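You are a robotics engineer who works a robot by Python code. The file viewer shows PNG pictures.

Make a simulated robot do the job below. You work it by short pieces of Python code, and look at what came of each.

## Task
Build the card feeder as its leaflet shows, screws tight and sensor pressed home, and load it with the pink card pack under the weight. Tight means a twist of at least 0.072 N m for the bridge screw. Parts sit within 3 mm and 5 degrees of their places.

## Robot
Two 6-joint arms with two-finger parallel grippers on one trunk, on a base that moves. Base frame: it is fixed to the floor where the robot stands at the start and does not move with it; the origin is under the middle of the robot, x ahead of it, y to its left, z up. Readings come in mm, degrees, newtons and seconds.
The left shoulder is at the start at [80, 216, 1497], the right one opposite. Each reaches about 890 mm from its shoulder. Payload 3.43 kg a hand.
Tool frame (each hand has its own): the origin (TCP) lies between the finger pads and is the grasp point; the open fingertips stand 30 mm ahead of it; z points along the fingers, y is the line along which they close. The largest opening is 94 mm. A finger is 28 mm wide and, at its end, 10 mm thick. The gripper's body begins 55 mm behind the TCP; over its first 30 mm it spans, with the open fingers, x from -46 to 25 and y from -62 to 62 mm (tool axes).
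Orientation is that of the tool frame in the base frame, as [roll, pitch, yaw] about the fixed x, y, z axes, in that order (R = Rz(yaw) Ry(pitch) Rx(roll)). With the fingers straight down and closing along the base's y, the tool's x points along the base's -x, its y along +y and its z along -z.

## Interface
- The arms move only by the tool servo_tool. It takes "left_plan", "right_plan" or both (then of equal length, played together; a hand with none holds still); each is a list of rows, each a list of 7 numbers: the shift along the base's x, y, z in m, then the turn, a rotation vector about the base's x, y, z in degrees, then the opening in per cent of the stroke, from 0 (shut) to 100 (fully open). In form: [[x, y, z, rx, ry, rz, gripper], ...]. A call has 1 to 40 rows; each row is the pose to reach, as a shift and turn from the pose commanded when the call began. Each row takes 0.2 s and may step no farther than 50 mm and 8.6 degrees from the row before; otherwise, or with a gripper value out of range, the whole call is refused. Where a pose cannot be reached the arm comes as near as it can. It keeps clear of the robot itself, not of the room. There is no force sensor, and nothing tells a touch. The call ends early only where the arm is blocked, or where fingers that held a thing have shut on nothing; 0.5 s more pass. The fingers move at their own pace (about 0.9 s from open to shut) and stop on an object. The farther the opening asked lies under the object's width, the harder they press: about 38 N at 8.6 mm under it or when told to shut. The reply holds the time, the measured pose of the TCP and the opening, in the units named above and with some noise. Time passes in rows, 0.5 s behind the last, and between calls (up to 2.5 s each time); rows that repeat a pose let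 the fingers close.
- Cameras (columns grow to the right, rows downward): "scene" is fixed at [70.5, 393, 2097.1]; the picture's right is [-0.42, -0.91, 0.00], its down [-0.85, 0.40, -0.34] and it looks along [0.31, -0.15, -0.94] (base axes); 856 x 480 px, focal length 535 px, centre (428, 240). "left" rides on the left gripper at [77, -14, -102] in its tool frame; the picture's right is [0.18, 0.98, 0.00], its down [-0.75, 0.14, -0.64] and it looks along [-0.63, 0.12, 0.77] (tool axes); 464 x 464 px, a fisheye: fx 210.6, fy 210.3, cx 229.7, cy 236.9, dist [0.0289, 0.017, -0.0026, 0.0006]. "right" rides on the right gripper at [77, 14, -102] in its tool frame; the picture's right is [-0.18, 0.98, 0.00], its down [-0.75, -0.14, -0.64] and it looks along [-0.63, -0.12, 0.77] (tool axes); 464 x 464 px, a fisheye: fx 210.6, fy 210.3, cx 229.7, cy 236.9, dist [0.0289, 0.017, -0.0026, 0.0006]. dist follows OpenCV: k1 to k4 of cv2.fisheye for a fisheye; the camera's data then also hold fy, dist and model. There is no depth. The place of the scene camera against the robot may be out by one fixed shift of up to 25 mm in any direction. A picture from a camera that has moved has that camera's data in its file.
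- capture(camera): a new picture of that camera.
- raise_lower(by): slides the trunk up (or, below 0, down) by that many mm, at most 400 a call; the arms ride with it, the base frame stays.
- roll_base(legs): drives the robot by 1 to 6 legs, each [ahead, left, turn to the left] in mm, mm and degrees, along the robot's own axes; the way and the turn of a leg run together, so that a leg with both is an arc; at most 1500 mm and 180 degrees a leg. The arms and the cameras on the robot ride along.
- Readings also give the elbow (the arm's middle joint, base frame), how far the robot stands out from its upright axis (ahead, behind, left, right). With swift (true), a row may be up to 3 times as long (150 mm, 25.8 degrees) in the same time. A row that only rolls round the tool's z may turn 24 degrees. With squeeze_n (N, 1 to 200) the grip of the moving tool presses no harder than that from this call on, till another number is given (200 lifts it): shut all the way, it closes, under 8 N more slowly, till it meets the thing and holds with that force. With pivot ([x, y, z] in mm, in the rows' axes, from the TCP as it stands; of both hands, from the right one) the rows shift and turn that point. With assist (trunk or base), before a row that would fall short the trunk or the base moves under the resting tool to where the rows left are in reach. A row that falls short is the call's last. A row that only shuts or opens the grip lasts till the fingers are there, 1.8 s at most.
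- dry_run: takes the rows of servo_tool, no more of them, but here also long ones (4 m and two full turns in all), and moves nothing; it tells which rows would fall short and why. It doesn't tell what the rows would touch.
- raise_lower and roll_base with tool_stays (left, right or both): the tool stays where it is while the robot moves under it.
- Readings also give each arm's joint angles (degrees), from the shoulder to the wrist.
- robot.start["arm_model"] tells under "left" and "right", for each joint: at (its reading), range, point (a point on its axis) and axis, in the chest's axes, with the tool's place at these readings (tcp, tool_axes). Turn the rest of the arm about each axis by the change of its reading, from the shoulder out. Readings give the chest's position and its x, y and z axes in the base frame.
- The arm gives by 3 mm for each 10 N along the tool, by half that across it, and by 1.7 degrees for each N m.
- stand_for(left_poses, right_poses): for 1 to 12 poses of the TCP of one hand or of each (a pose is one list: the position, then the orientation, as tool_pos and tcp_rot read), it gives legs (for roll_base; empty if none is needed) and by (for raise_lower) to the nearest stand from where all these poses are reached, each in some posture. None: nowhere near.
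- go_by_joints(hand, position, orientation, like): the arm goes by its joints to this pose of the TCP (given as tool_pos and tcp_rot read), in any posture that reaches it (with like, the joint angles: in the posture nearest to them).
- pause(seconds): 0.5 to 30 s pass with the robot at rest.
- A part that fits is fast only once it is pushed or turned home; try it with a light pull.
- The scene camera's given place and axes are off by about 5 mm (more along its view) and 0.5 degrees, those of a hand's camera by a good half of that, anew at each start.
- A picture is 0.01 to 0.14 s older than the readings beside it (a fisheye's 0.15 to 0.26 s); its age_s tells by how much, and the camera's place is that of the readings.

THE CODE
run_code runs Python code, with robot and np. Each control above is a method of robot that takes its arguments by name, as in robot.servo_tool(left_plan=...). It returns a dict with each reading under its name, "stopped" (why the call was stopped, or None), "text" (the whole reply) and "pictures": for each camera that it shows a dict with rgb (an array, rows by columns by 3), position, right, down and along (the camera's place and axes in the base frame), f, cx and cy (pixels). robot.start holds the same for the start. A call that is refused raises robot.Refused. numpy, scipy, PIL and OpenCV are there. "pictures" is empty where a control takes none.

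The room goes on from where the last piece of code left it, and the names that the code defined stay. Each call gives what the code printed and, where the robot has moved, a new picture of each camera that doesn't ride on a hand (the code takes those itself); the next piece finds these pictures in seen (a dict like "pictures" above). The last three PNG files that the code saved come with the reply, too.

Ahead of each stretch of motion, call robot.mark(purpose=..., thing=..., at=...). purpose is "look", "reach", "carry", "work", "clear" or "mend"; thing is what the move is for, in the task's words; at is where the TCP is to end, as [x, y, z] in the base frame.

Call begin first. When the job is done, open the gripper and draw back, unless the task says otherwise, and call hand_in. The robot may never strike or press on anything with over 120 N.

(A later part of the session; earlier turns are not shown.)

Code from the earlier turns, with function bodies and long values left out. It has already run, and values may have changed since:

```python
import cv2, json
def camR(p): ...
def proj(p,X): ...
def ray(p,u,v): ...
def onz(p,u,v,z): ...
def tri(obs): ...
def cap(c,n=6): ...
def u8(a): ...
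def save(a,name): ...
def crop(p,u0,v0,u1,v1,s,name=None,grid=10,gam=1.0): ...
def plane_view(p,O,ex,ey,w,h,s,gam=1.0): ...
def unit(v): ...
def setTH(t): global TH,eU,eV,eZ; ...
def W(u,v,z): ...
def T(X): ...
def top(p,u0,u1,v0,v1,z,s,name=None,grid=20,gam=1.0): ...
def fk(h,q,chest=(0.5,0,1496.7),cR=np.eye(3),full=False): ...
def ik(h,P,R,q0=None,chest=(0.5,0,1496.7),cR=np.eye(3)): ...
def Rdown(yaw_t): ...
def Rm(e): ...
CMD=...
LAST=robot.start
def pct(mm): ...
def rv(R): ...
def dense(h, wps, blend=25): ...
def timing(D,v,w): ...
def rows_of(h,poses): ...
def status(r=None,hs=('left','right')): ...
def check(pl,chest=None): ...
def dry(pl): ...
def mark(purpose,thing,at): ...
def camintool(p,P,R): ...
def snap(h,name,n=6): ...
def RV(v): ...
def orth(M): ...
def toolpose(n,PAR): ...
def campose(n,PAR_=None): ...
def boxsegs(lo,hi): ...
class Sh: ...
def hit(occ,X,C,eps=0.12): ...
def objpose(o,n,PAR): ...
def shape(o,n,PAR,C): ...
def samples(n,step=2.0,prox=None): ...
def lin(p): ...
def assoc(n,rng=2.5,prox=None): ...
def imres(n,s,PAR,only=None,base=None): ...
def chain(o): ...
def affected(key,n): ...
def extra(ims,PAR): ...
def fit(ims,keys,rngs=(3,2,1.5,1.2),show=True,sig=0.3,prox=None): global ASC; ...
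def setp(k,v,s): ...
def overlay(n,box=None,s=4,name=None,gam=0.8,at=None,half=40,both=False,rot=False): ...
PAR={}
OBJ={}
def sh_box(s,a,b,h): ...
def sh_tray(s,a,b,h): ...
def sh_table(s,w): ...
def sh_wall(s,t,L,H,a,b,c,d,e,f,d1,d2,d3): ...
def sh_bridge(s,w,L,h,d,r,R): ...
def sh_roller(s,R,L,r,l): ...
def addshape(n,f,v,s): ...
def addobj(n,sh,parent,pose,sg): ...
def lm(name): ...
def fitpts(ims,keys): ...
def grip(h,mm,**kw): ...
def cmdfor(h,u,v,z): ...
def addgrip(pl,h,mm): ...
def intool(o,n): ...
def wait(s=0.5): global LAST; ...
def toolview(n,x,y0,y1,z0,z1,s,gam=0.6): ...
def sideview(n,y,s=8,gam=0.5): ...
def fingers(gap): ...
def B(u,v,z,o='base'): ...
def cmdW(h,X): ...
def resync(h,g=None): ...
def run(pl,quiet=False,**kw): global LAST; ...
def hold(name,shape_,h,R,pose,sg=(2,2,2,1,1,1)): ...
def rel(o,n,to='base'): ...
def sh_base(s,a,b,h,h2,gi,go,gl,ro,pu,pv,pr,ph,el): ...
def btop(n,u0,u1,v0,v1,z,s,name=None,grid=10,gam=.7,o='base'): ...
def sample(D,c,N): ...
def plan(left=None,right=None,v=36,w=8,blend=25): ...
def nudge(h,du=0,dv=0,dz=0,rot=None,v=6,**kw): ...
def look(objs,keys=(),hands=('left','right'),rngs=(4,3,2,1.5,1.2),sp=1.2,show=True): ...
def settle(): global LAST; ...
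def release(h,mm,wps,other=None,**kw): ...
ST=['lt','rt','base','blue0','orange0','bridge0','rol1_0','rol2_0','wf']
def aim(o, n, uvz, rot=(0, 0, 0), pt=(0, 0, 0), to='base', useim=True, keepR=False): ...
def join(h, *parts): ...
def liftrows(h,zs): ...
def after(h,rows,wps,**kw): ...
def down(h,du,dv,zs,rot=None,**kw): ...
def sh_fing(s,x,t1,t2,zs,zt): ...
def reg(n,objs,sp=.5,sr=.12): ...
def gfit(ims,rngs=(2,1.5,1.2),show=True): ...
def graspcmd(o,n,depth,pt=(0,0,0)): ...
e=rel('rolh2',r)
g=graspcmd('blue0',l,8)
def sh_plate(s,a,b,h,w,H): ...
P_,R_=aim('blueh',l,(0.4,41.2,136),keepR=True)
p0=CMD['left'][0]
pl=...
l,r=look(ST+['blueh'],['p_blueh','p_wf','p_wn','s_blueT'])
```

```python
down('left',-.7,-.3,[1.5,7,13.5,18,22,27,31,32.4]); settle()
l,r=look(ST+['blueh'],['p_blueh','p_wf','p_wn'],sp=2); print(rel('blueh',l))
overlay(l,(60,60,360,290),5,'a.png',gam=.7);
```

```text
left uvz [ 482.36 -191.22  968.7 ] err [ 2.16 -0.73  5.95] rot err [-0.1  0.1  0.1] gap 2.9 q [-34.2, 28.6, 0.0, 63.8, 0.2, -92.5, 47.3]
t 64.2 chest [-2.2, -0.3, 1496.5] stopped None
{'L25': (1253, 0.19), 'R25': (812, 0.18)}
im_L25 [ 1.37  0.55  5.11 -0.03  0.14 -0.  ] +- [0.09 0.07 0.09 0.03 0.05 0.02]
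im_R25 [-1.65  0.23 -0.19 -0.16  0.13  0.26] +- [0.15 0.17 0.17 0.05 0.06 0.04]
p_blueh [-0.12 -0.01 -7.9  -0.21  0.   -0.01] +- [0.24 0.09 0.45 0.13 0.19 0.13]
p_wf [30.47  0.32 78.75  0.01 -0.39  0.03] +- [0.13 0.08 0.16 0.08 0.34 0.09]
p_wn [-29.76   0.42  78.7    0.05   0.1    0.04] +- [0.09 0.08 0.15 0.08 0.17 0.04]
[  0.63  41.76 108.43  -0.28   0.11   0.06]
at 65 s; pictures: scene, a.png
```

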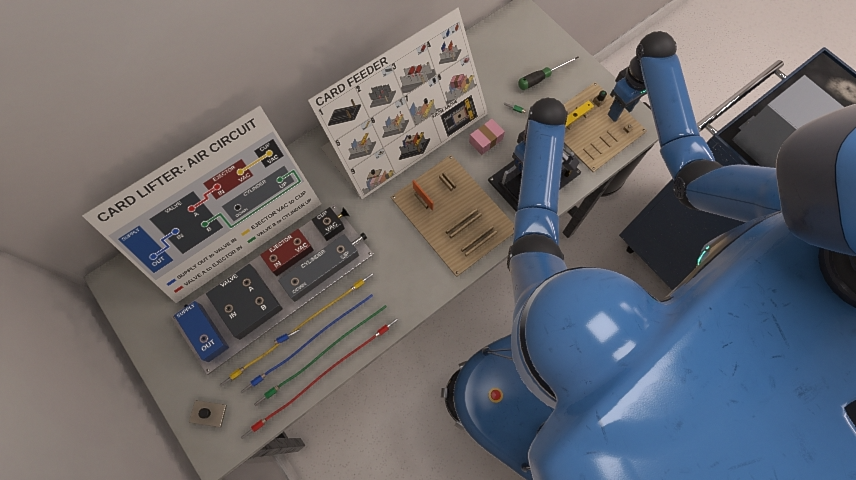

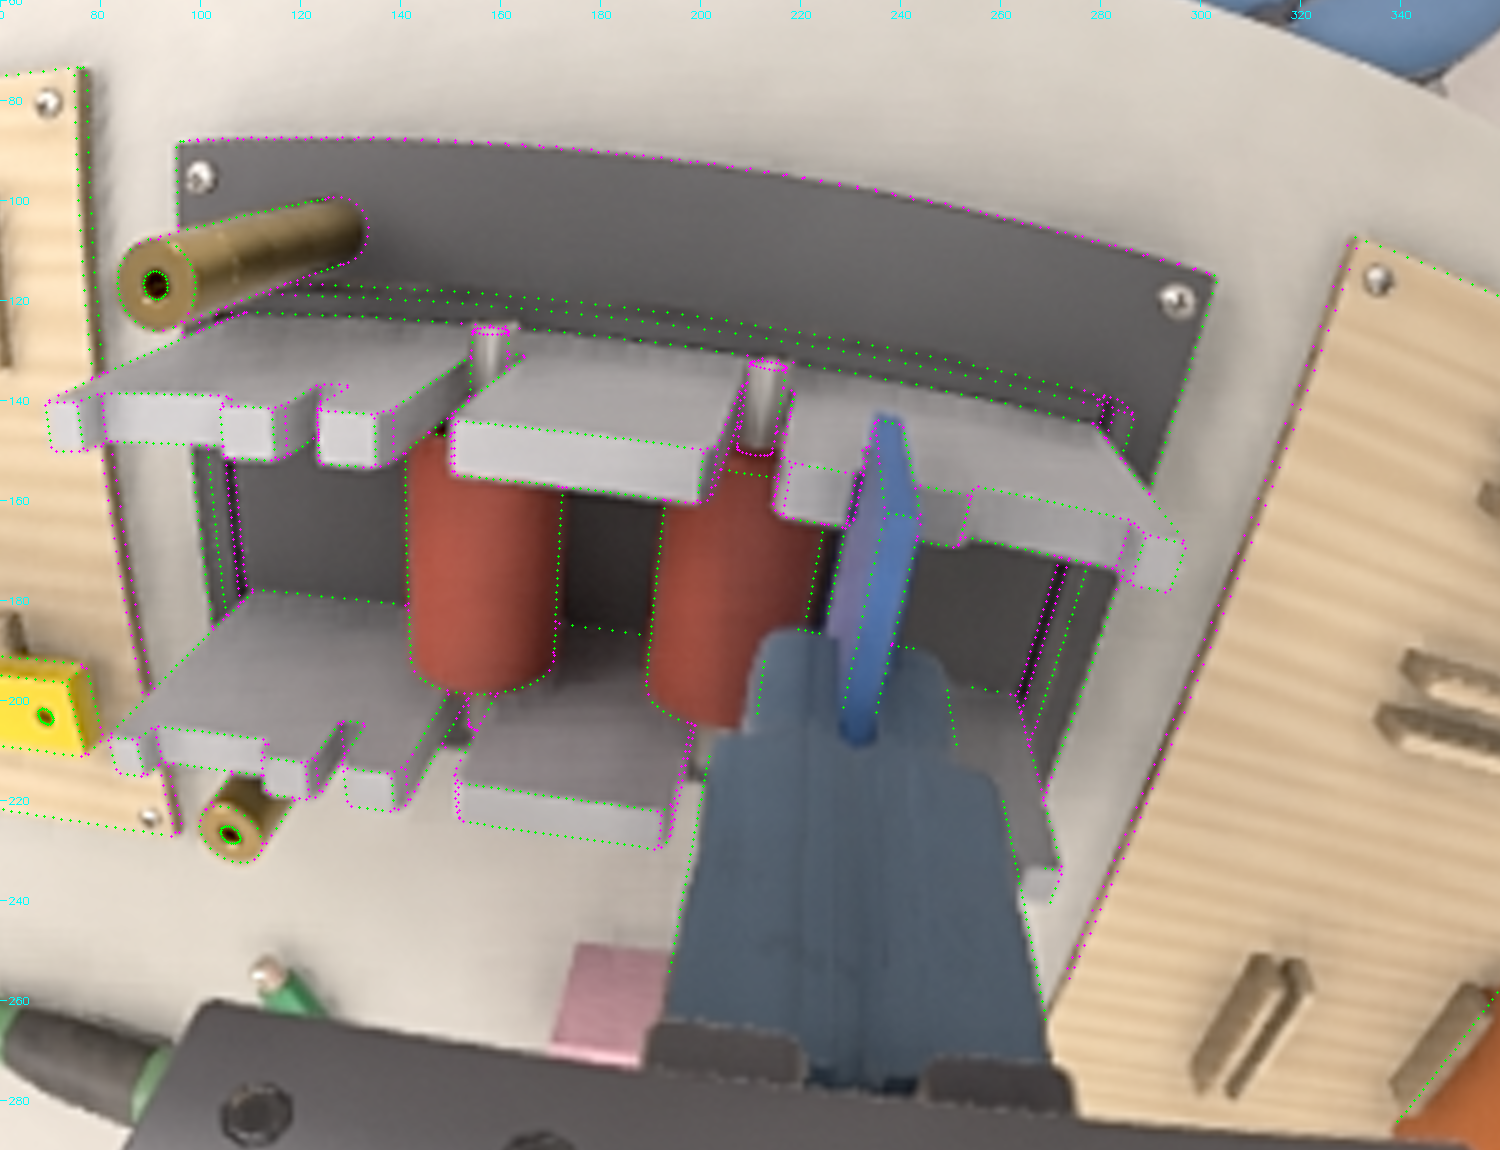

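```python
def oview(n,o,O,ex,ey,w,h,s,gam=.7,grid=10,lab=(0,0)):
    P,R=objpose(o,n,PAR); O=np.array(O,float); ex=np.array(ex,float); ey=np.array(ey,float)
    a=plane_view(campose(n),P+R@O,R@ex,R@ey,w,h,s,gam)
    ia=np.abs(ex).argmax(); ib=np.abs(ey).argmax()
    for x in np.arange(0,w,grid):
        cv2.putText(a,'%g'%(O[ia]+x*ex[ia]),(int(x*s)-8,12),0,0.35,(0,255,255),1)
        for y in np.arange(0,h,grid): cv2.circle(a,(int(x*s),int(y*s)),1,(0,255,255),-1)
    for y in np.arange(0,h,grid): cv2.putText(a,'%g'%(O[ib]+y*ey[ib]),(2,int(y*s)+4),0,0.35,(0,255,255),1)
    return a
save(np.vstack([oview('R22','wn',[-3.9,95,10],[0,-1,0],[0,0,-1],190,65,7),oview('L3','wn0',[3.9,95,10],[0,-1,0],[0,0,-1],190,65,7)]),'a.png')
save(np.vstack([np.hstack([oview('L3','blue0',[-50,2,10],[1,0,0],[0,0,-1],100,70,7),oview('R19','blue0',[-50,-2,10],[1,0,0],[0,0,-1],100,70,7)]),np.hstack([oview('L23','orange0',[-50,-2,10],[1,0,0],[0,0,-1],100,70,7),oview('L25','orange0',[-50,-2,10],[1,0,0],[0,0,-1],100,70,7)])]),'b.png')
```

```text
at 65 s; pictures: a.png, b.png
```

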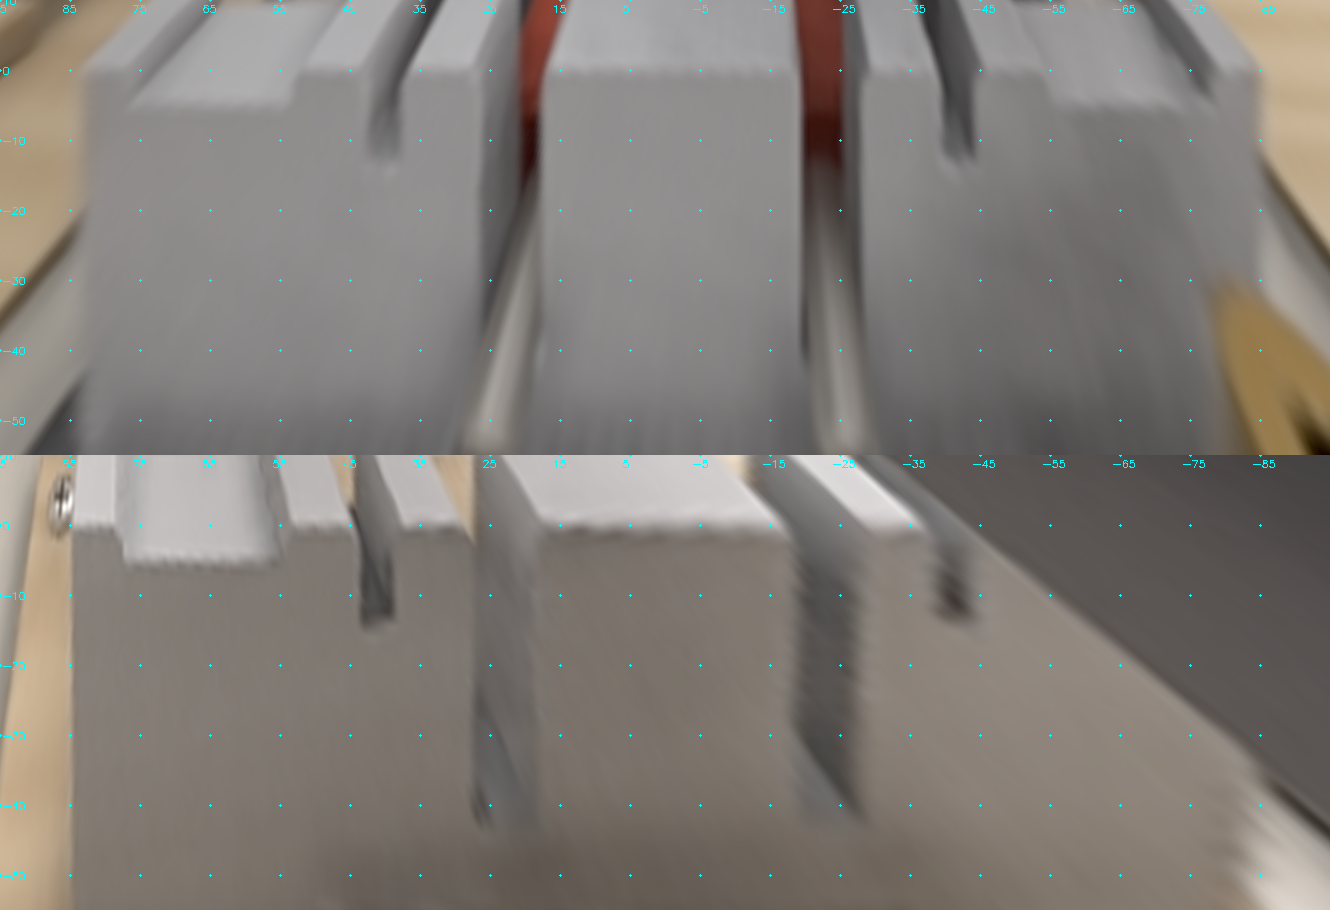

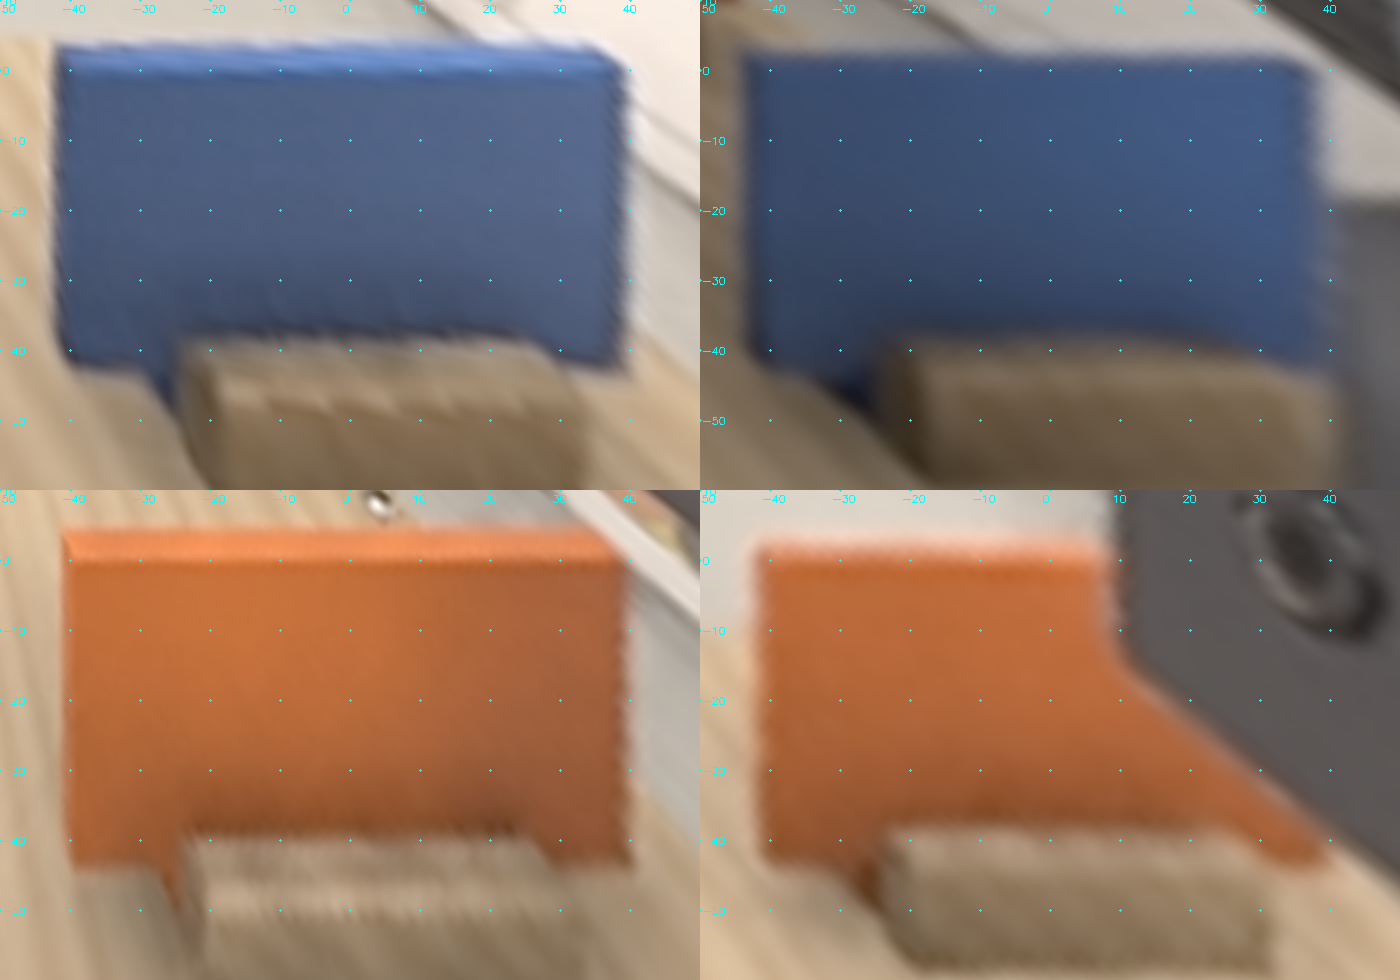

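```python
setp('s_blueT',[79.8,3.9,43.8,48,53.5],[.3,.1,.3,1,1])
addobj('blue','blueT','base',[0.3,41.6,108.5,0,0,0],[1,1,1,2,.3,1]); ST.append('blue')
mark('clear','blue plate',CMD['left'][0]+[0,0,40])
p0,Rr,_=CMD['left']
run({'left':[(p0+[0,0,4.3],Rr,0),(p0+[0,0,4.3],Rr,pct(20))]},quiet=True)
g=graspcmd('orange0','L23',8)
mark('reach','orange plate',g)
p0=CMD['left'][0]
pl=plan(left=[(p0+[0,0,38],None),(g+W(-15,-25,75),Rdown(180.25)),(g+[0,0,40],None),(g,None)],v=36,blend=15); check(pl)
run(addgrip(pl,'left',0)); settle()
ST.remove('orange0')
hold('orangeh','orangeT','left',Rdown(180),[0,0,-8,0,0,0],(1,.15,1,.3,.2,.15))
l,r=look(ST+['orangeh'],['p_orangeh']); print(intool('orange0',l)[0],LAST['left_finger_gap'])
assert 2<LAST['left_finger_gap']<4.2
P_,R_=aim('orangeh',l,(0,-40.6,136),keepR=True)
mark('carry','orange plate',P_-[0,0,28])
p0=CMD['left'][0]
pl=after('left',liftrows('left',[3,10,22]),[(np.r_[p0[:2],P_[2]+30]+W(-15,-40,0),None),(P_+W(5,12,42),None),(P_+W(0,0,15),Rdown(180.2)),(P_,None)],v=36,blend=35); check(pl)
run(pl); settle()
l,r=look(ST+['orangeh'],['p_orangeh','p_wf','p_wn','p_blue','s_orangeT']); print(rel('orangeh',l))
overlay(l,(100,60,400,290),5,'a.png',gam=.7);overlay(r,(330,80,464,250),5,'b.png',gam=.7,both=True);
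```

```text
left 13 rows; worst 0.0 qmin [ -35.   23.    0.   59.    0. -101.   18.] qmax [ -5.  28.   0.  78.   0. -85.  48.]
left uvz [604.78  38.59 917.6 ] err [ 0.94 -0.4   0.68] rot err [-0.1   0.1   0.05] gap 2.9 q [-5.1, 25.6, 0.0, 59.8, 0.1, -85.4, 18.1]
t 69.2 chest [0.8, 0.8, 1498.0] stopped None
{'L26': (261, 0.22), 'R26': (804, 0.2)}
im_L26 [0.06 0.06 0.61 0.01 0.11 0.01] +- [0.23 0.2  0.18 0.08 0.07 0.06]
im_R26 [-0.51 -0.46 -0.8  -0.13  0.22  0.24] +- [0.14 0.16 0.16 0.05 0.06 0.04]
p_orangeh [ 0.27  0.02 -8.    0.09 -0.02  0.01] +- [0.27 0.11 0.77 0.14 0.19 0.13]
[-0.57 -0.38  8.22] 2.9
left 18 rows; worst 0.0 qmin [ -40.   24.    0.   45.    0. -105.   18.] qmax [ -5.  42.   0.  80.   0. -86.  53.]
left uvz [ 481.57 -272.95  993.8 ] err [ 0.79 -0.55 -1.13] rot err [-0.   0.2  0.1] gap 2.9 q [-39.8, 42.3, 0.0, 44.7, 0.2, -87.0, 52.8]
t 73.7 chest [0.7, 0.7, 1498.0] stopped None
{'L27': (1272, 0.15), 'R27': (756, 0.16)}
im_L27 [ 0.58  0.12 -1.06 -0.04  0.18 -0.03] +- [0.11 0.1  0.1  0.03 0.05 0.02]
im_R27 [-0.46 -0.63 -0.94 -0.11  0.2   0.26] +- [0.15 0.18 0.18 0.06 0.06 0.04]
p_orangeh [ 0.02 -0.09 -7.41 -0.2  -0.03  0.04] +- [0.19 0.09 0.42 0.14 0.18 0.12]
p_wf [30.09  0.08 78.99 -0.   -0.79  0.07] +- [0.18 0.16 0.25 0.08 0.43 0.08]
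p_wn [-30.09   0.19  79.19  -0.02  -0.12   0.07] +- [0.11 0.11 0.22 0.09 0.22 0.05]
p_blue [  0.76  41.44 108.62   0.26  -0.04  -0.02] +- [0.59 0.48 0.66 0.28 0.27 0.24]
s_orangeT [79.57  3.91 43.85 48.   53.34] +- [0.24 0.08 0.4  2.   0.42]
[  0.28 -40.66 134.92  -0.28   0.11   0.09]
at 74 s; pictures: scene, a.png, b.png
```

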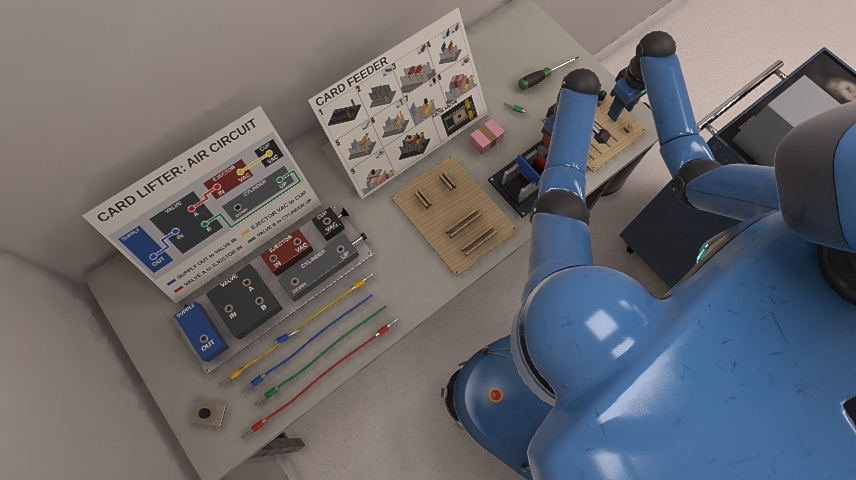

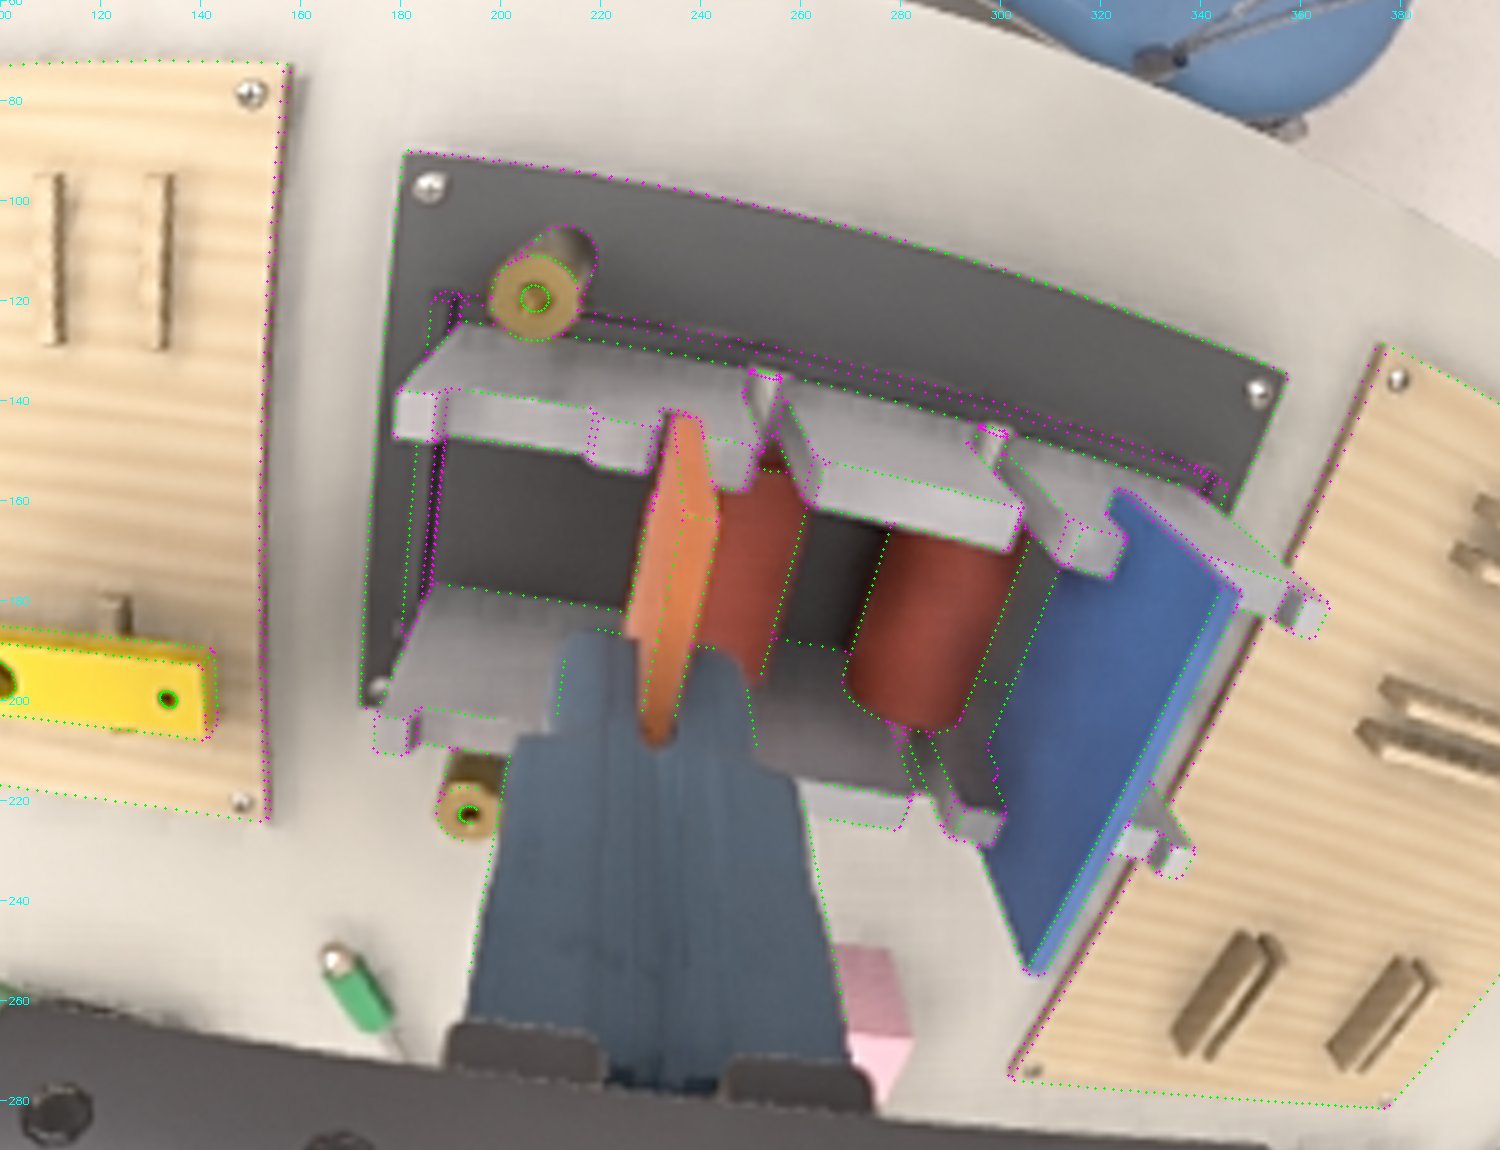

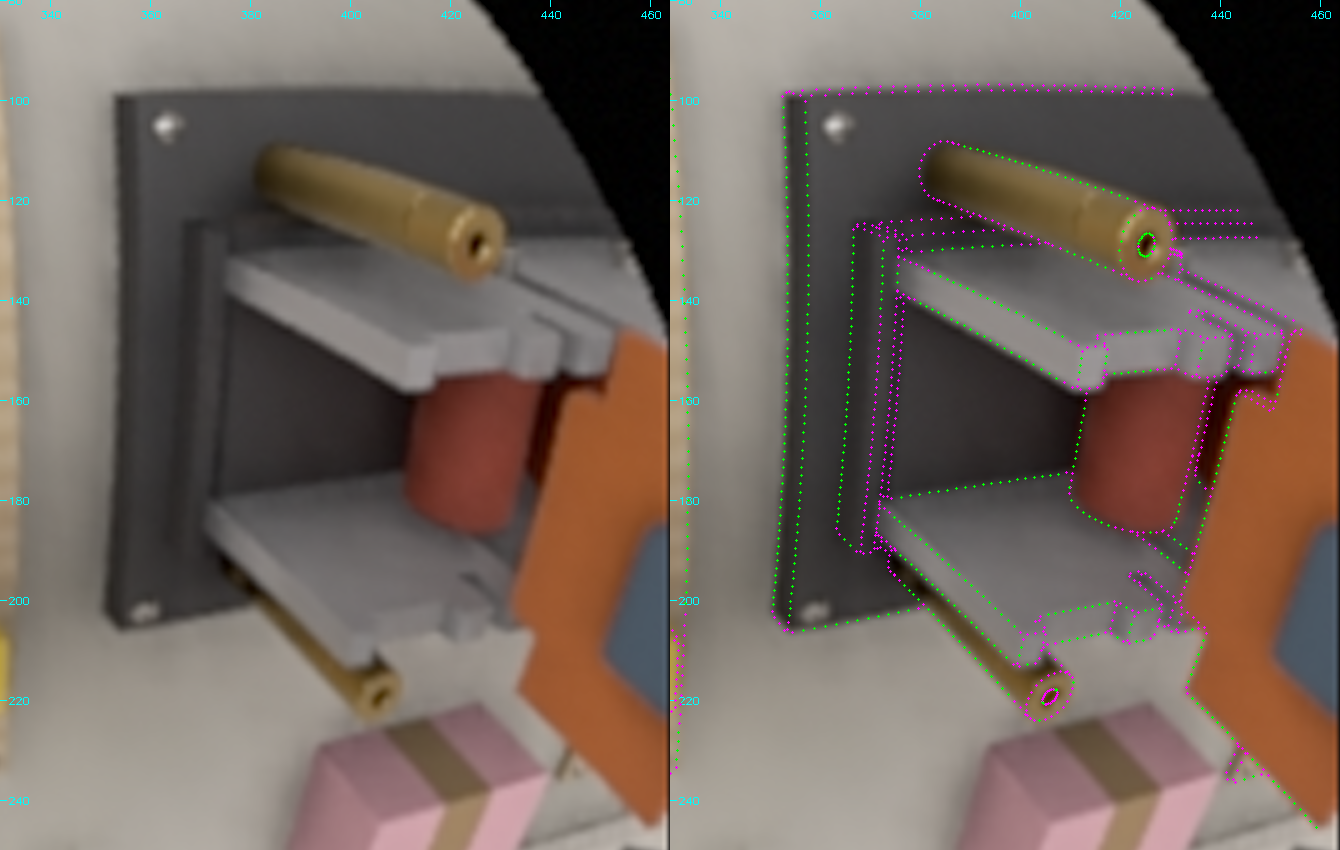

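```python
down('left',-.2,-.1,[1.5,6,10.5,14,18,23,26,26.8]); settle()
l,r=look(ST+['orangeh'],['p_orangeh','p_wf','p_wn'],sp=2); print(rel('orangeh',l))
overlay(r,(330,80,464,250),5,'b.png',gam=.7,both=True);
```

```text
left uvz [ 482.71 -273.82  968.2 ] err [ 2.12 -1.32  0.07] rot err [-0.   0.2  0.1] gap 2.9 q [-39.8, 44.3, 0.0, 36.2, 0.1, -80.5, 52.8]
t 76.0 chest [0.8, 0.8, 1498.0] stopped None
{'L28': (1288, 0.17), 'R28': (744, 0.16)}
im_L28 [ 1.03  0.18  0.22 -0.02  0.19 -0.03] +- [0.08 0.07 0.06 0.02 0.04 0.02]
im_R28 [-0.56 -0.56 -0.86 -0.1   0.22  0.26] +- [0.15 0.18 0.18 0.06 0.06 0.04]
p_orangeh [ 0.06 -0.06 -7.44 -0.22 -0.04  0.03] +- [0.17 0.08 0.25 0.12 0.18 0.11]
p_wf [30.16  0.15 78.94  0.01 -0.64  0.08] +- [0.15 0.11 0.18 0.08 0.43 0.08]
p_wn [-30.     0.22  78.93   0.    -0.05   0.05] +- [0.09 0.09 0.16 0.08 0.19 0.05]
[  0.56 -40.66 109.37  -0.27   0.12   0.07]
at 77 s; pictures: scene, b.png
```

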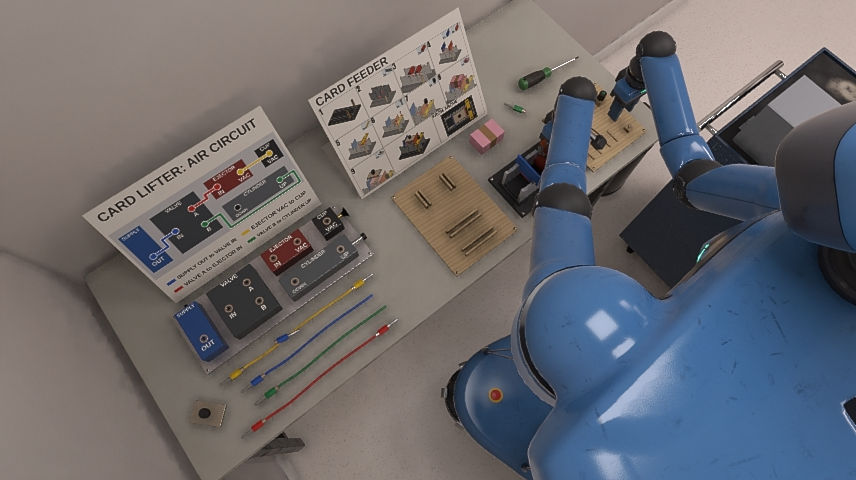

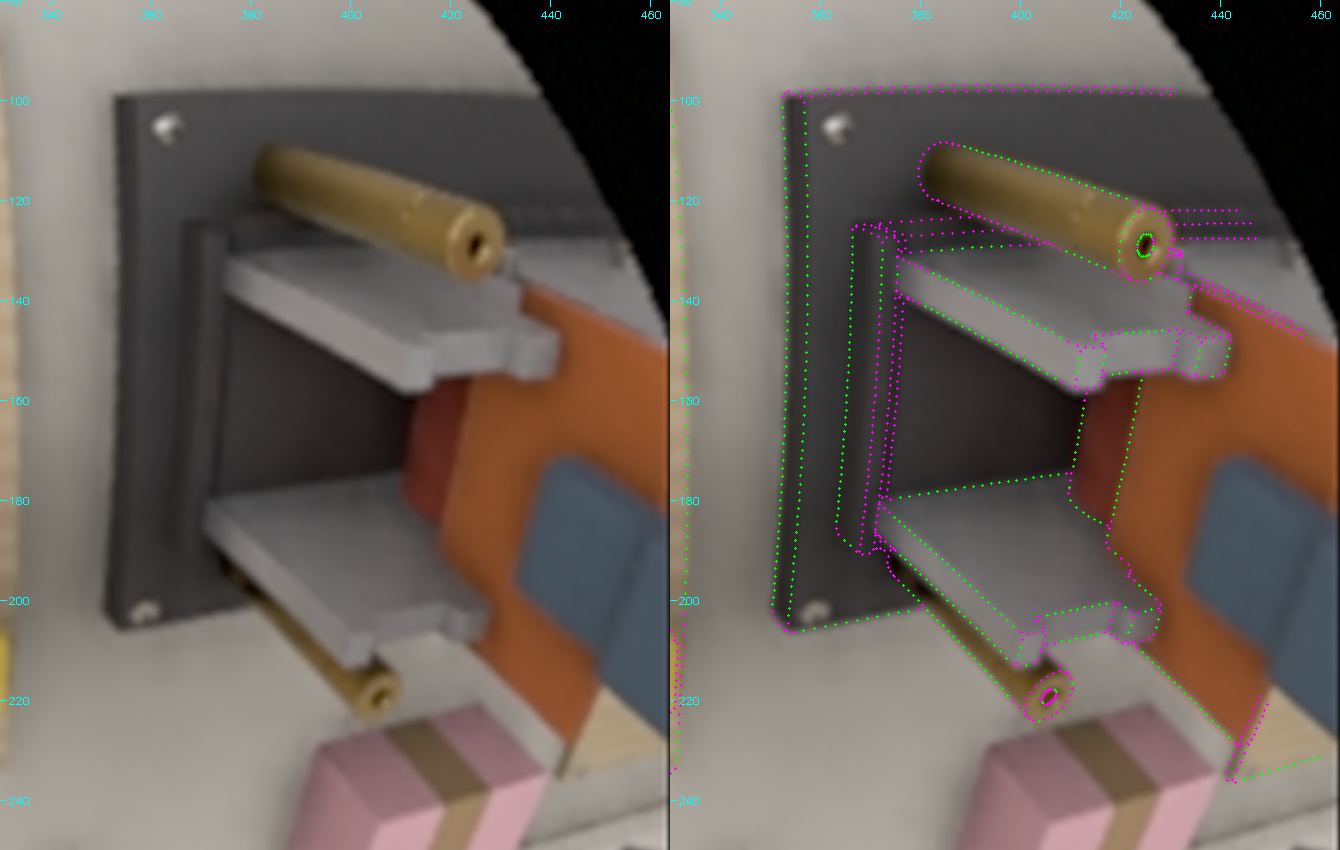

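```python
addobj('orange','orangeT','base',[0.4,-40.8,109,0,0,0],[1,1,1,2,.3,1]); ST.append('orange')
mark('clear','orange plate',W(445,-110,952))
grip('left',20,quiet=True)
g=graspcmd('bridge0',r,18,pt=(0,57,0))
mark('reach','bridge',g)
p0=CMD['left'][0]
pl=plan(left=[(p0+[0,0,40],None),(W(450,-118,p0[2]+40),Rdown(160)),(W(445,-108,955),Rdown(155))],right=[(g+W(-25,-50,75),Rdown(125),40),(g+[0,0,32],Rdown(90.25),38)],v=36,blend=22); check(pl); dry(pl)
run(pl); settle()
l,r=look(ST,['p_orange','p_blue']); print(intool('bridge0',r))
overlay(r,(40,0,440,290),4,'a.png',gam=.7);overlay(l,(0,60,260,290),5,'b.png',gam=.7);
```

```text
left 14 rows; worst 0.0 qmin [ -40.   13.    0.   39.    0. -105.   18.] qmax [-31.  43.   0.  89.   0. -82.  53.]
right 14 rows; worst 0.0 qmin [  3.  24.   0.  49.  -0. -96. -23.] qmax [ 17.  33.   0.  73.   0. -81.  74.]
every row is in reach
left uvz [ 445.83 -107.24  955.7 ] err [0.83 0.76 0.7 ] rot err [0.08 0.18 0.2 ] gap 19.9 q [-30.3, 13.4, 0.0, 84.6, 0.0, -98.2, 18.1]
right uvz [ 548.08 -374.04  924.  ] err [ 0.54  0.09 -1.23] rot err [-0.    0.5   0.25] gap 38.5 q [3.1, 33.5, 0.0, 47.7, -0.1, -81.5, 73.8]
t 80.5 chest [0.9, 0.7, 1498.0] stopped None
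{'L29': (679, 0.18), 'R29': (775, 0.17)}
im_L29 [0.99 1.08 0.18 0.16 0.19 0.02] +- [0.1  0.09 0.11 0.03 0.05 0.03]
im_R29 [ 0.24 -1.23 -0.23  0.03  0.14  0.3 ] +- [0.05 0.05 0.08 0.04 0.04 0.03]
p_orange [  0.78 -41.15 109.18   0.04   0.01   0.03] +- [0.16 0.1  0.26 0.1  0.13 0.09]
p_blue [  0.8   41.12 108.88  -0.27  -0.14   0.08] +- [0.4  0.63 0.62 0.37 0.22 0.44]
(array([-56.3 ,  -0.97,  50.65]), array([[-0.01,  1.  , -0.  ],
       [ 1.  ,  0.01, -0.  ],
       [-0.  , -0.  , -1.  ]]))
at 81 s; pictures: scene, a.png, b.png
```

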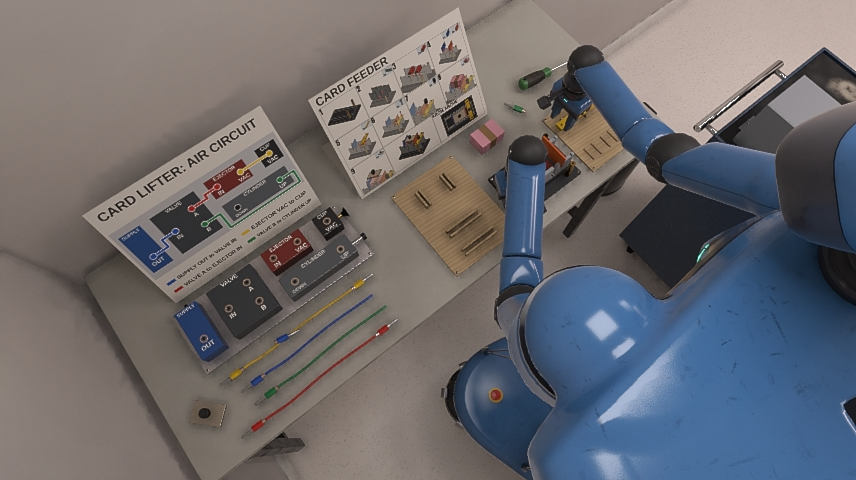

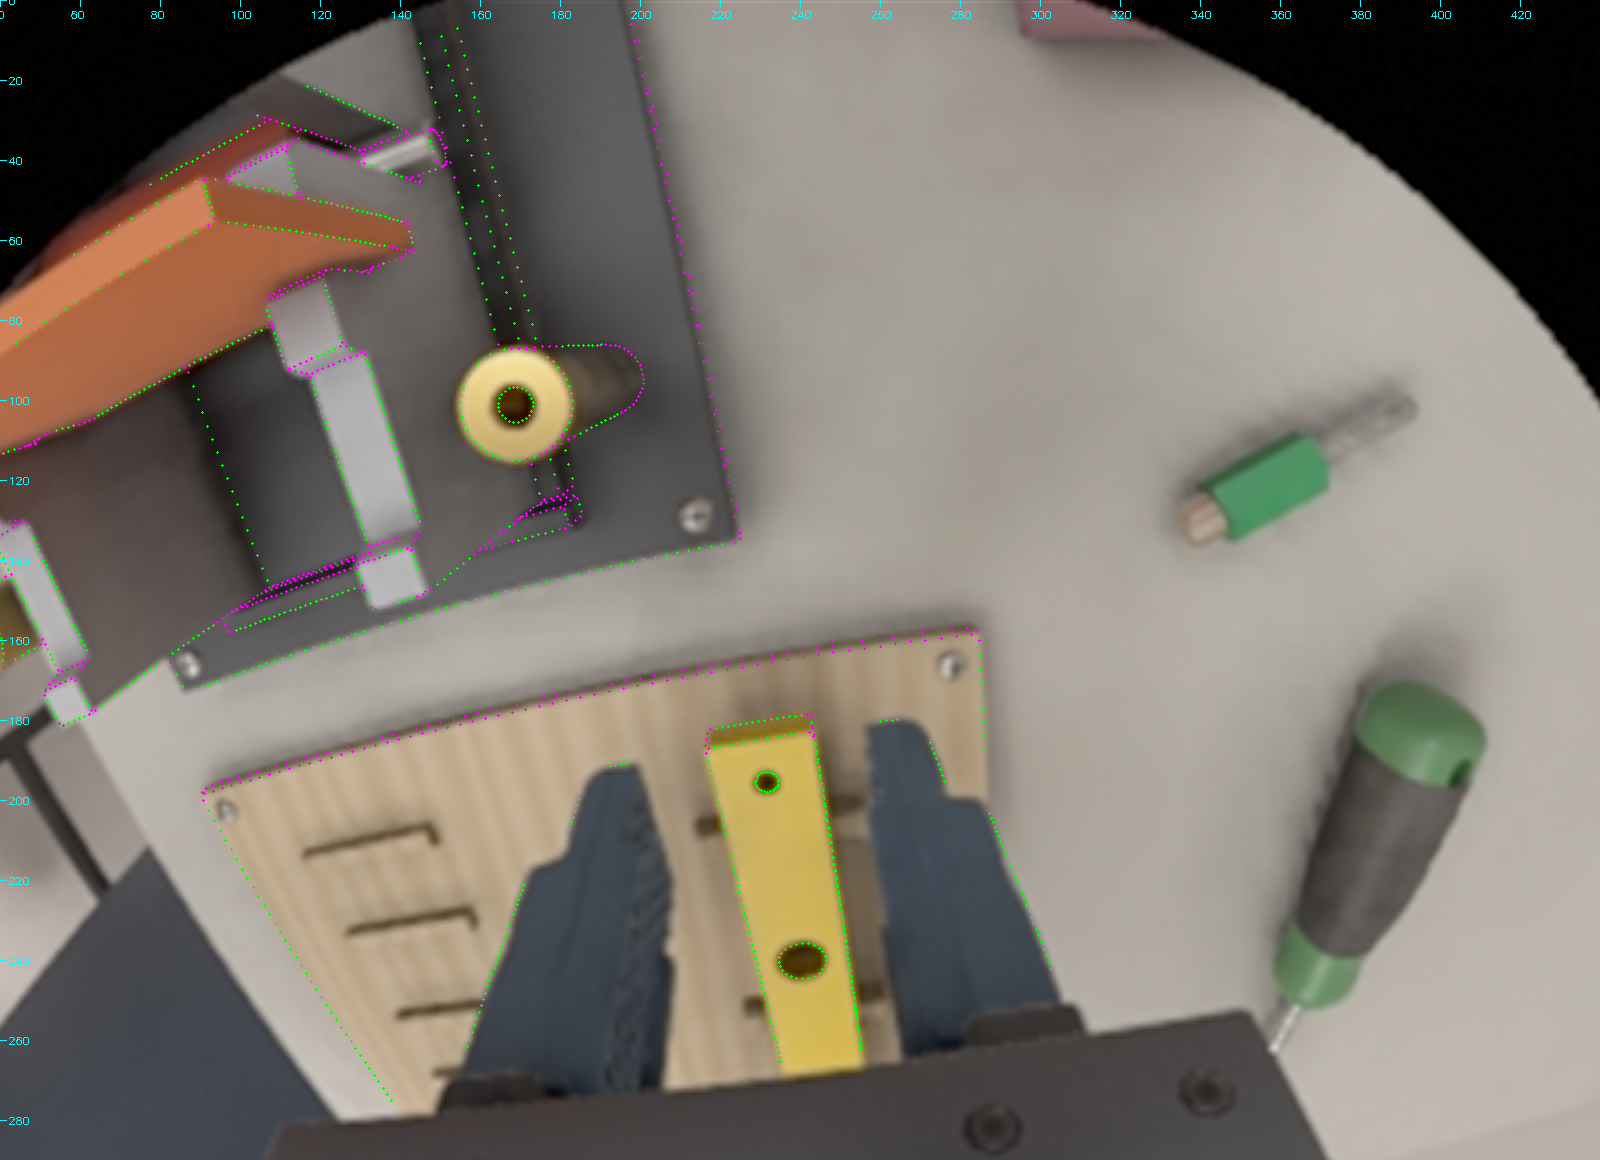

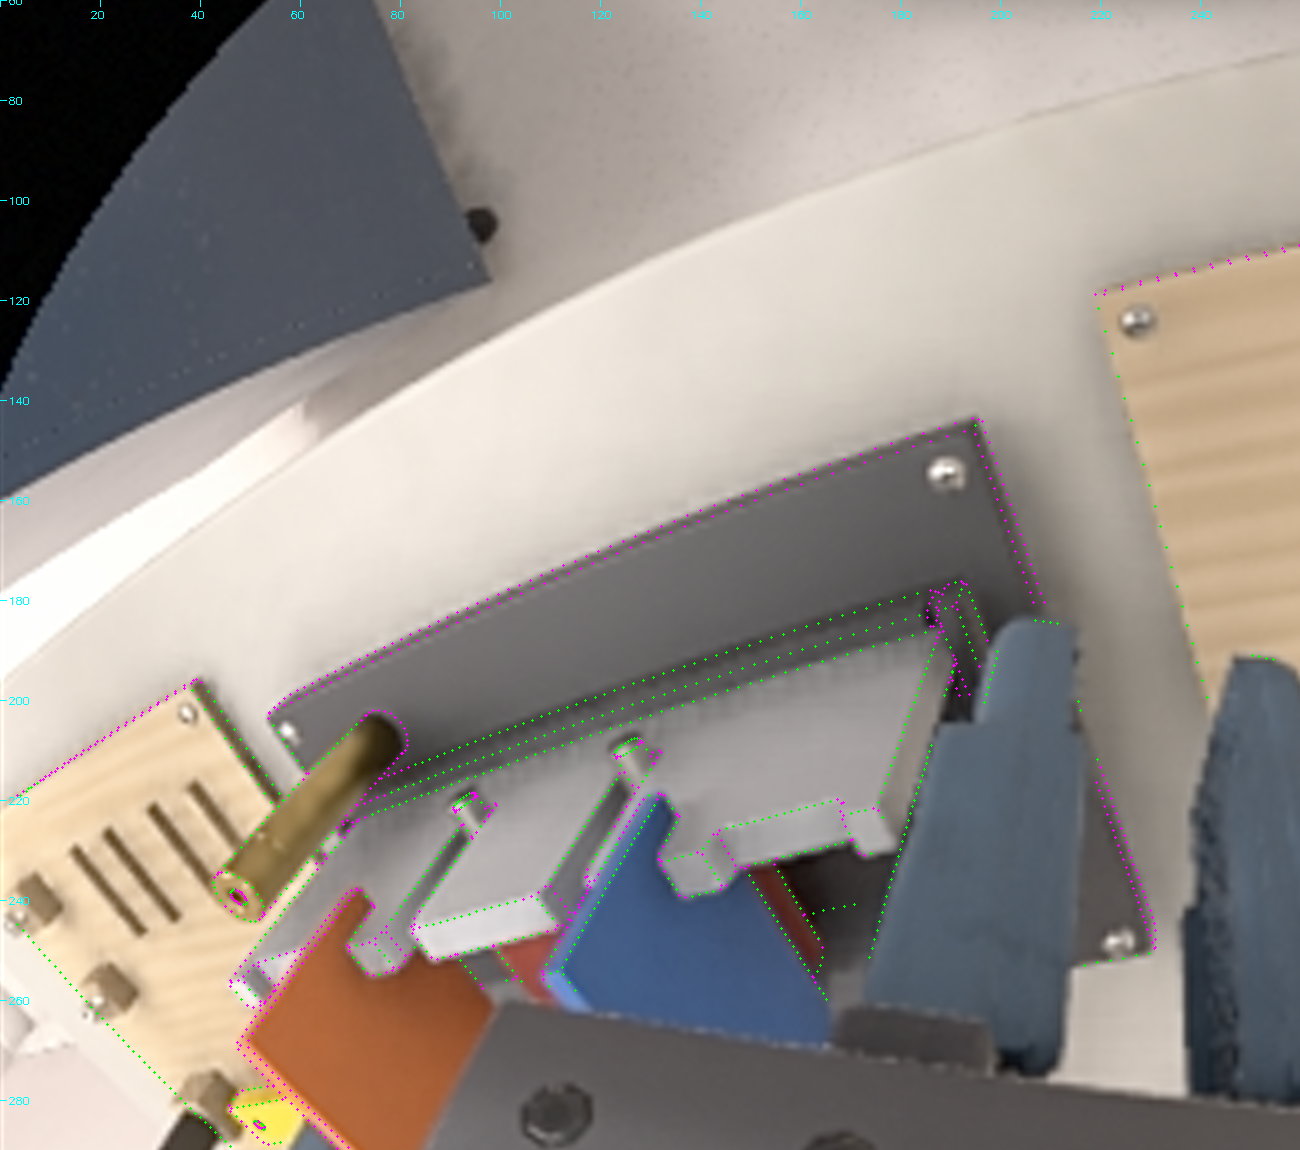

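```python
def sh_base(s,a,b,h,h2,gi,go,gl,ro,pu,pv,pr,ph,el,hr):
    s.box([-a/2,-b/2,0],[a/2,b/2,h]); s.box([-gi,-gl,h],[gi,gl,h2])
    for g in(1,-1):
        s.box([min(g*go,g*ro),-gl,h],[max(g*go,g*ro),gl,h2]); s.box([-ro,min(g*(gl+2),g*el),h],[ro,max(g*(gl+2),g*el),h2])
        s.cyl([g*pu,pv,0],pr,h,ph,use=(False,True,True)); s.circ([g*pu,pv,ph],hr)
addshape('base',sh_base,np.r_[PAR['s_base'],2.2],[2,2,1,2,1,1,2,1,1,2,1,3,2,.5])
setp('s_blue',[79.6,3.9,43.8],[1,.3,0.05])
GI=['L0','L1','L2','R0','R1','L3','L11','L14','R14','L16','R16','R21','R22','R23','L27','R27','L28','L29','R29']
gfit(GI,show=2)
x,Rr=intool('bridge0','R29'); print(x,Rr)
```

```text
{'L0': (1233, 0.17), 'L1': (1363, 0.13), 'L2': (788, 0.14), 'R0': (479, 0.17), 'R1': (677, 0.14), 'L3': (879, 0.13), 'L11': (748, 0.16), 'L14': (699, 0.15), 'R14': (692, 0.15), 'L16': (658, 0.14), 'R16': (810, 0.18), 'R21': (906, 0.15), 'R22': (1080, 0.16), 'R23': (819, 0.16), 'L27': (1279, 0.13), 'R27': (768, 0.13), 'L28': (1282, 0.14), 'L29': (676, 0.19), 'R29': (790, 0.13)}
m_left [-0.44  0.93  2.04  0.15  0.01  0.14 -0.02 -0.47 -0.07] +- [0.21 0.08 0.38 0.07 0.09 0.04 0.07 0.32 0.25]
m_right [ 0.81 -0.41 -2.43 -0.13  0.28 -0.11  0.06  1.33 -0.24] +- [0.21 0.09 0.37 0.07 0.09 0.04 0.07 0.33 0.25]
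off_left [ 0.72  0.08  0.    0.03  0.03 -0.1 ] +- [0.36 0.37 0.36 0.05 0.05 0.05]
off_right [ 0.09 -0.18 -0.62  0.05  0.02 -0.08] +- [0.4  0.41 0.41 0.06 0.06 0.06]
p_tab [  0.     0.   851.11   0.     0.     0.  ] +- [0.   0.   0.41 0.   0.   0.  ]
p_base [ 481.76 -231.78    0.      0.      0.      0.22] +- [0.24 0.21 0.   0.   0.   0.04]
p_blue [  0.74  40.98 109.19   0.15   0.05   0.  ] +- [0.17 0.13 0.19 0.16 0.16 0.15]
p_blue0 [605.77 -41.28  57.71   0.12  -0.08   0.38] +- [0.32 0.3  0.2  0.14 0.13 0.1 ]
p_blueh [-0.3  0.  -8.   0.   0.   0. ] +- [0.5  0.15 0.5  0.3  0.2  0.15]
p_bridge0 [ 547.51 -431.93   22.64   -0.09    0.08    0.23] +- [0.28 0.26 0.15 0.1  0.18 0.08]
p_fing_left [0. 0. 0. 0. 0. 0.] +- [0. 0. 0. 0. 0. 0.]
p_fing_right [0. 0. 0. 0. 0. 0.] +- [0. 0. 0. 0. 0. 0.]
p_lt [530.74  -1.76   0.     0.     0.     0.31] +- [0.31 0.32 0.   0.   0.   0.05]
p_orange [  1.07 -41.31 109.26  -0.02   0.01   0.04] +- [0.2  0.13 0.34 0.13 0.17 0.1 ]
p_orange0 [605.27  38.8   58.01   0.43  -0.06   0.24] +- [0.34 0.35 0.21 0.11 0.13 0.08]
p_orangeh [ 0.2  -0.06 -7.5  -0.2  -0.06 -0.01] +- [0.23 0.08 0.47 0.11 0.17 0.11]
p_rol1_0 [ 442.22 -402.08   18.93    0.      0.01    0.07] +- [0.27 0.25 0.19 0.   0.18 0.19]
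p_rol2_0 [ 442.65 -462.04   18.87    0.     -0.     -0.13] +- [0.3  0.27 0.25 0.   0.19 0.17]
p_rolL [ 0.35 22.67 40.83  0.   -0.01 -0.21] +- [0.14 0.09 0.19 0.   0.24 0.28]
p_rolR [  0.58 -23.17  40.71   0.    -0.01   0.24] +- [0.17 0.13 0.28 0.   0.26 0.37]
p_rolh2 [ -0.11  -0.03 -24.53   0.     0.02   0.  ] +- [0.25 0.07 0.32 0.   0.19 0.13]
p_rt [ 497.82 -462.07    0.      0.      0.      0.27] +- [0.29 0.29 0.   0.   0.   0.06]
p_wf [30.46 -0.24 79.1   0.04 -0.34  0.08] +- [0.05 0.05 0.12 0.04 0.11 0.03]
p_wf0 [490.61  -1.82  72.99   0.08  -0.11   0.22] +- [0.3  0.32 0.24 0.13 0.14 0.06]
p_wf1 [490.73  -1.82  72.92   0.18  -0.92   0.52] +- [0.31 0.32 0.29 0.34 0.4  0.1 ]
p_wfh [ 0.03 -0.5  -4.72  0.39  0.09 -0.04] +- [0.11 0.2  0.47 0.47 0.3  0.11]
p_wn [-29.85  -0.03  79.17  -0.04  -0.07   0.04] +- [0.05 0.06 0.12 0.04 0.09 0.03]
p_wn0 [430.53  -2.18  72.72   0.13  -0.18   0.18] +- [0.3  0.32 0.21 0.08 0.13 0.06]
p_wnh [ 0.03  1.43 -6.62 -0.2   0.13 -0.07] +- [0.07 0.19 0.39 0.19 0.19 0.07]
s_base [135.9  204.04  10.09  21.87  24.83  34.83  84.27  39.1   50.08 -66.23   6.8   73.43  90.35   2.19] +- [0.14 0.19 0.12 0.13 0.06 0.06 0.18 0.07 0.06 0.08 0.03 0.13 0.1  0.06]
s_blue [79.32  3.89 43.8 ] +- [0.19 0.08 0.05]
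s_blueT [79.67  3.85 43.67 48.1  52.87] +- [0.2  0.07 0.22 0.94 0.25]
s_bridge [ 22.04 120.17   8.91  50.04   2.4    5.93] +- [0.08 0.2  0.11 0.14 0.09 0.09]
s_fing [13.87 10.37 14.79  0.   29.46] +- [0.19 0.05 0.04 0.   0.34]
s_lt [269.85 199.62   4.76] +- [0.31 0.21 0.13]
s_orange [79.69  3.82 43.9 ] +- [0.24 0.06 0.25]
s_orangeT [79.52  3.92 43.63 48.62 53.07] +- [0.2  0.04 0.31 1.17 0.35]
s_roller [13.95 47.62  3.   80.16] +- [0.04 0.12 0.   0.21]
s_rt [199.39 199.75   4.38] +- [0.22 0.28 0.16]
s_wall [ 7.97 84.8  70.   17.07 28.84 37.62 44.72 53.22 78.68 42.93 13.06  5.06] +- [0.02 0.08 0.   0.04 0.04 0.05 0.07 0.06 0.08 0.39 0.18 0.04]
[-56.45  -1.09  50.63] [[-0.  1.  0.]
 [ 1.  0. -0.]
 [-0.  0. -1.]]
at 81 s; pictures: none, as the robot has not moved
```

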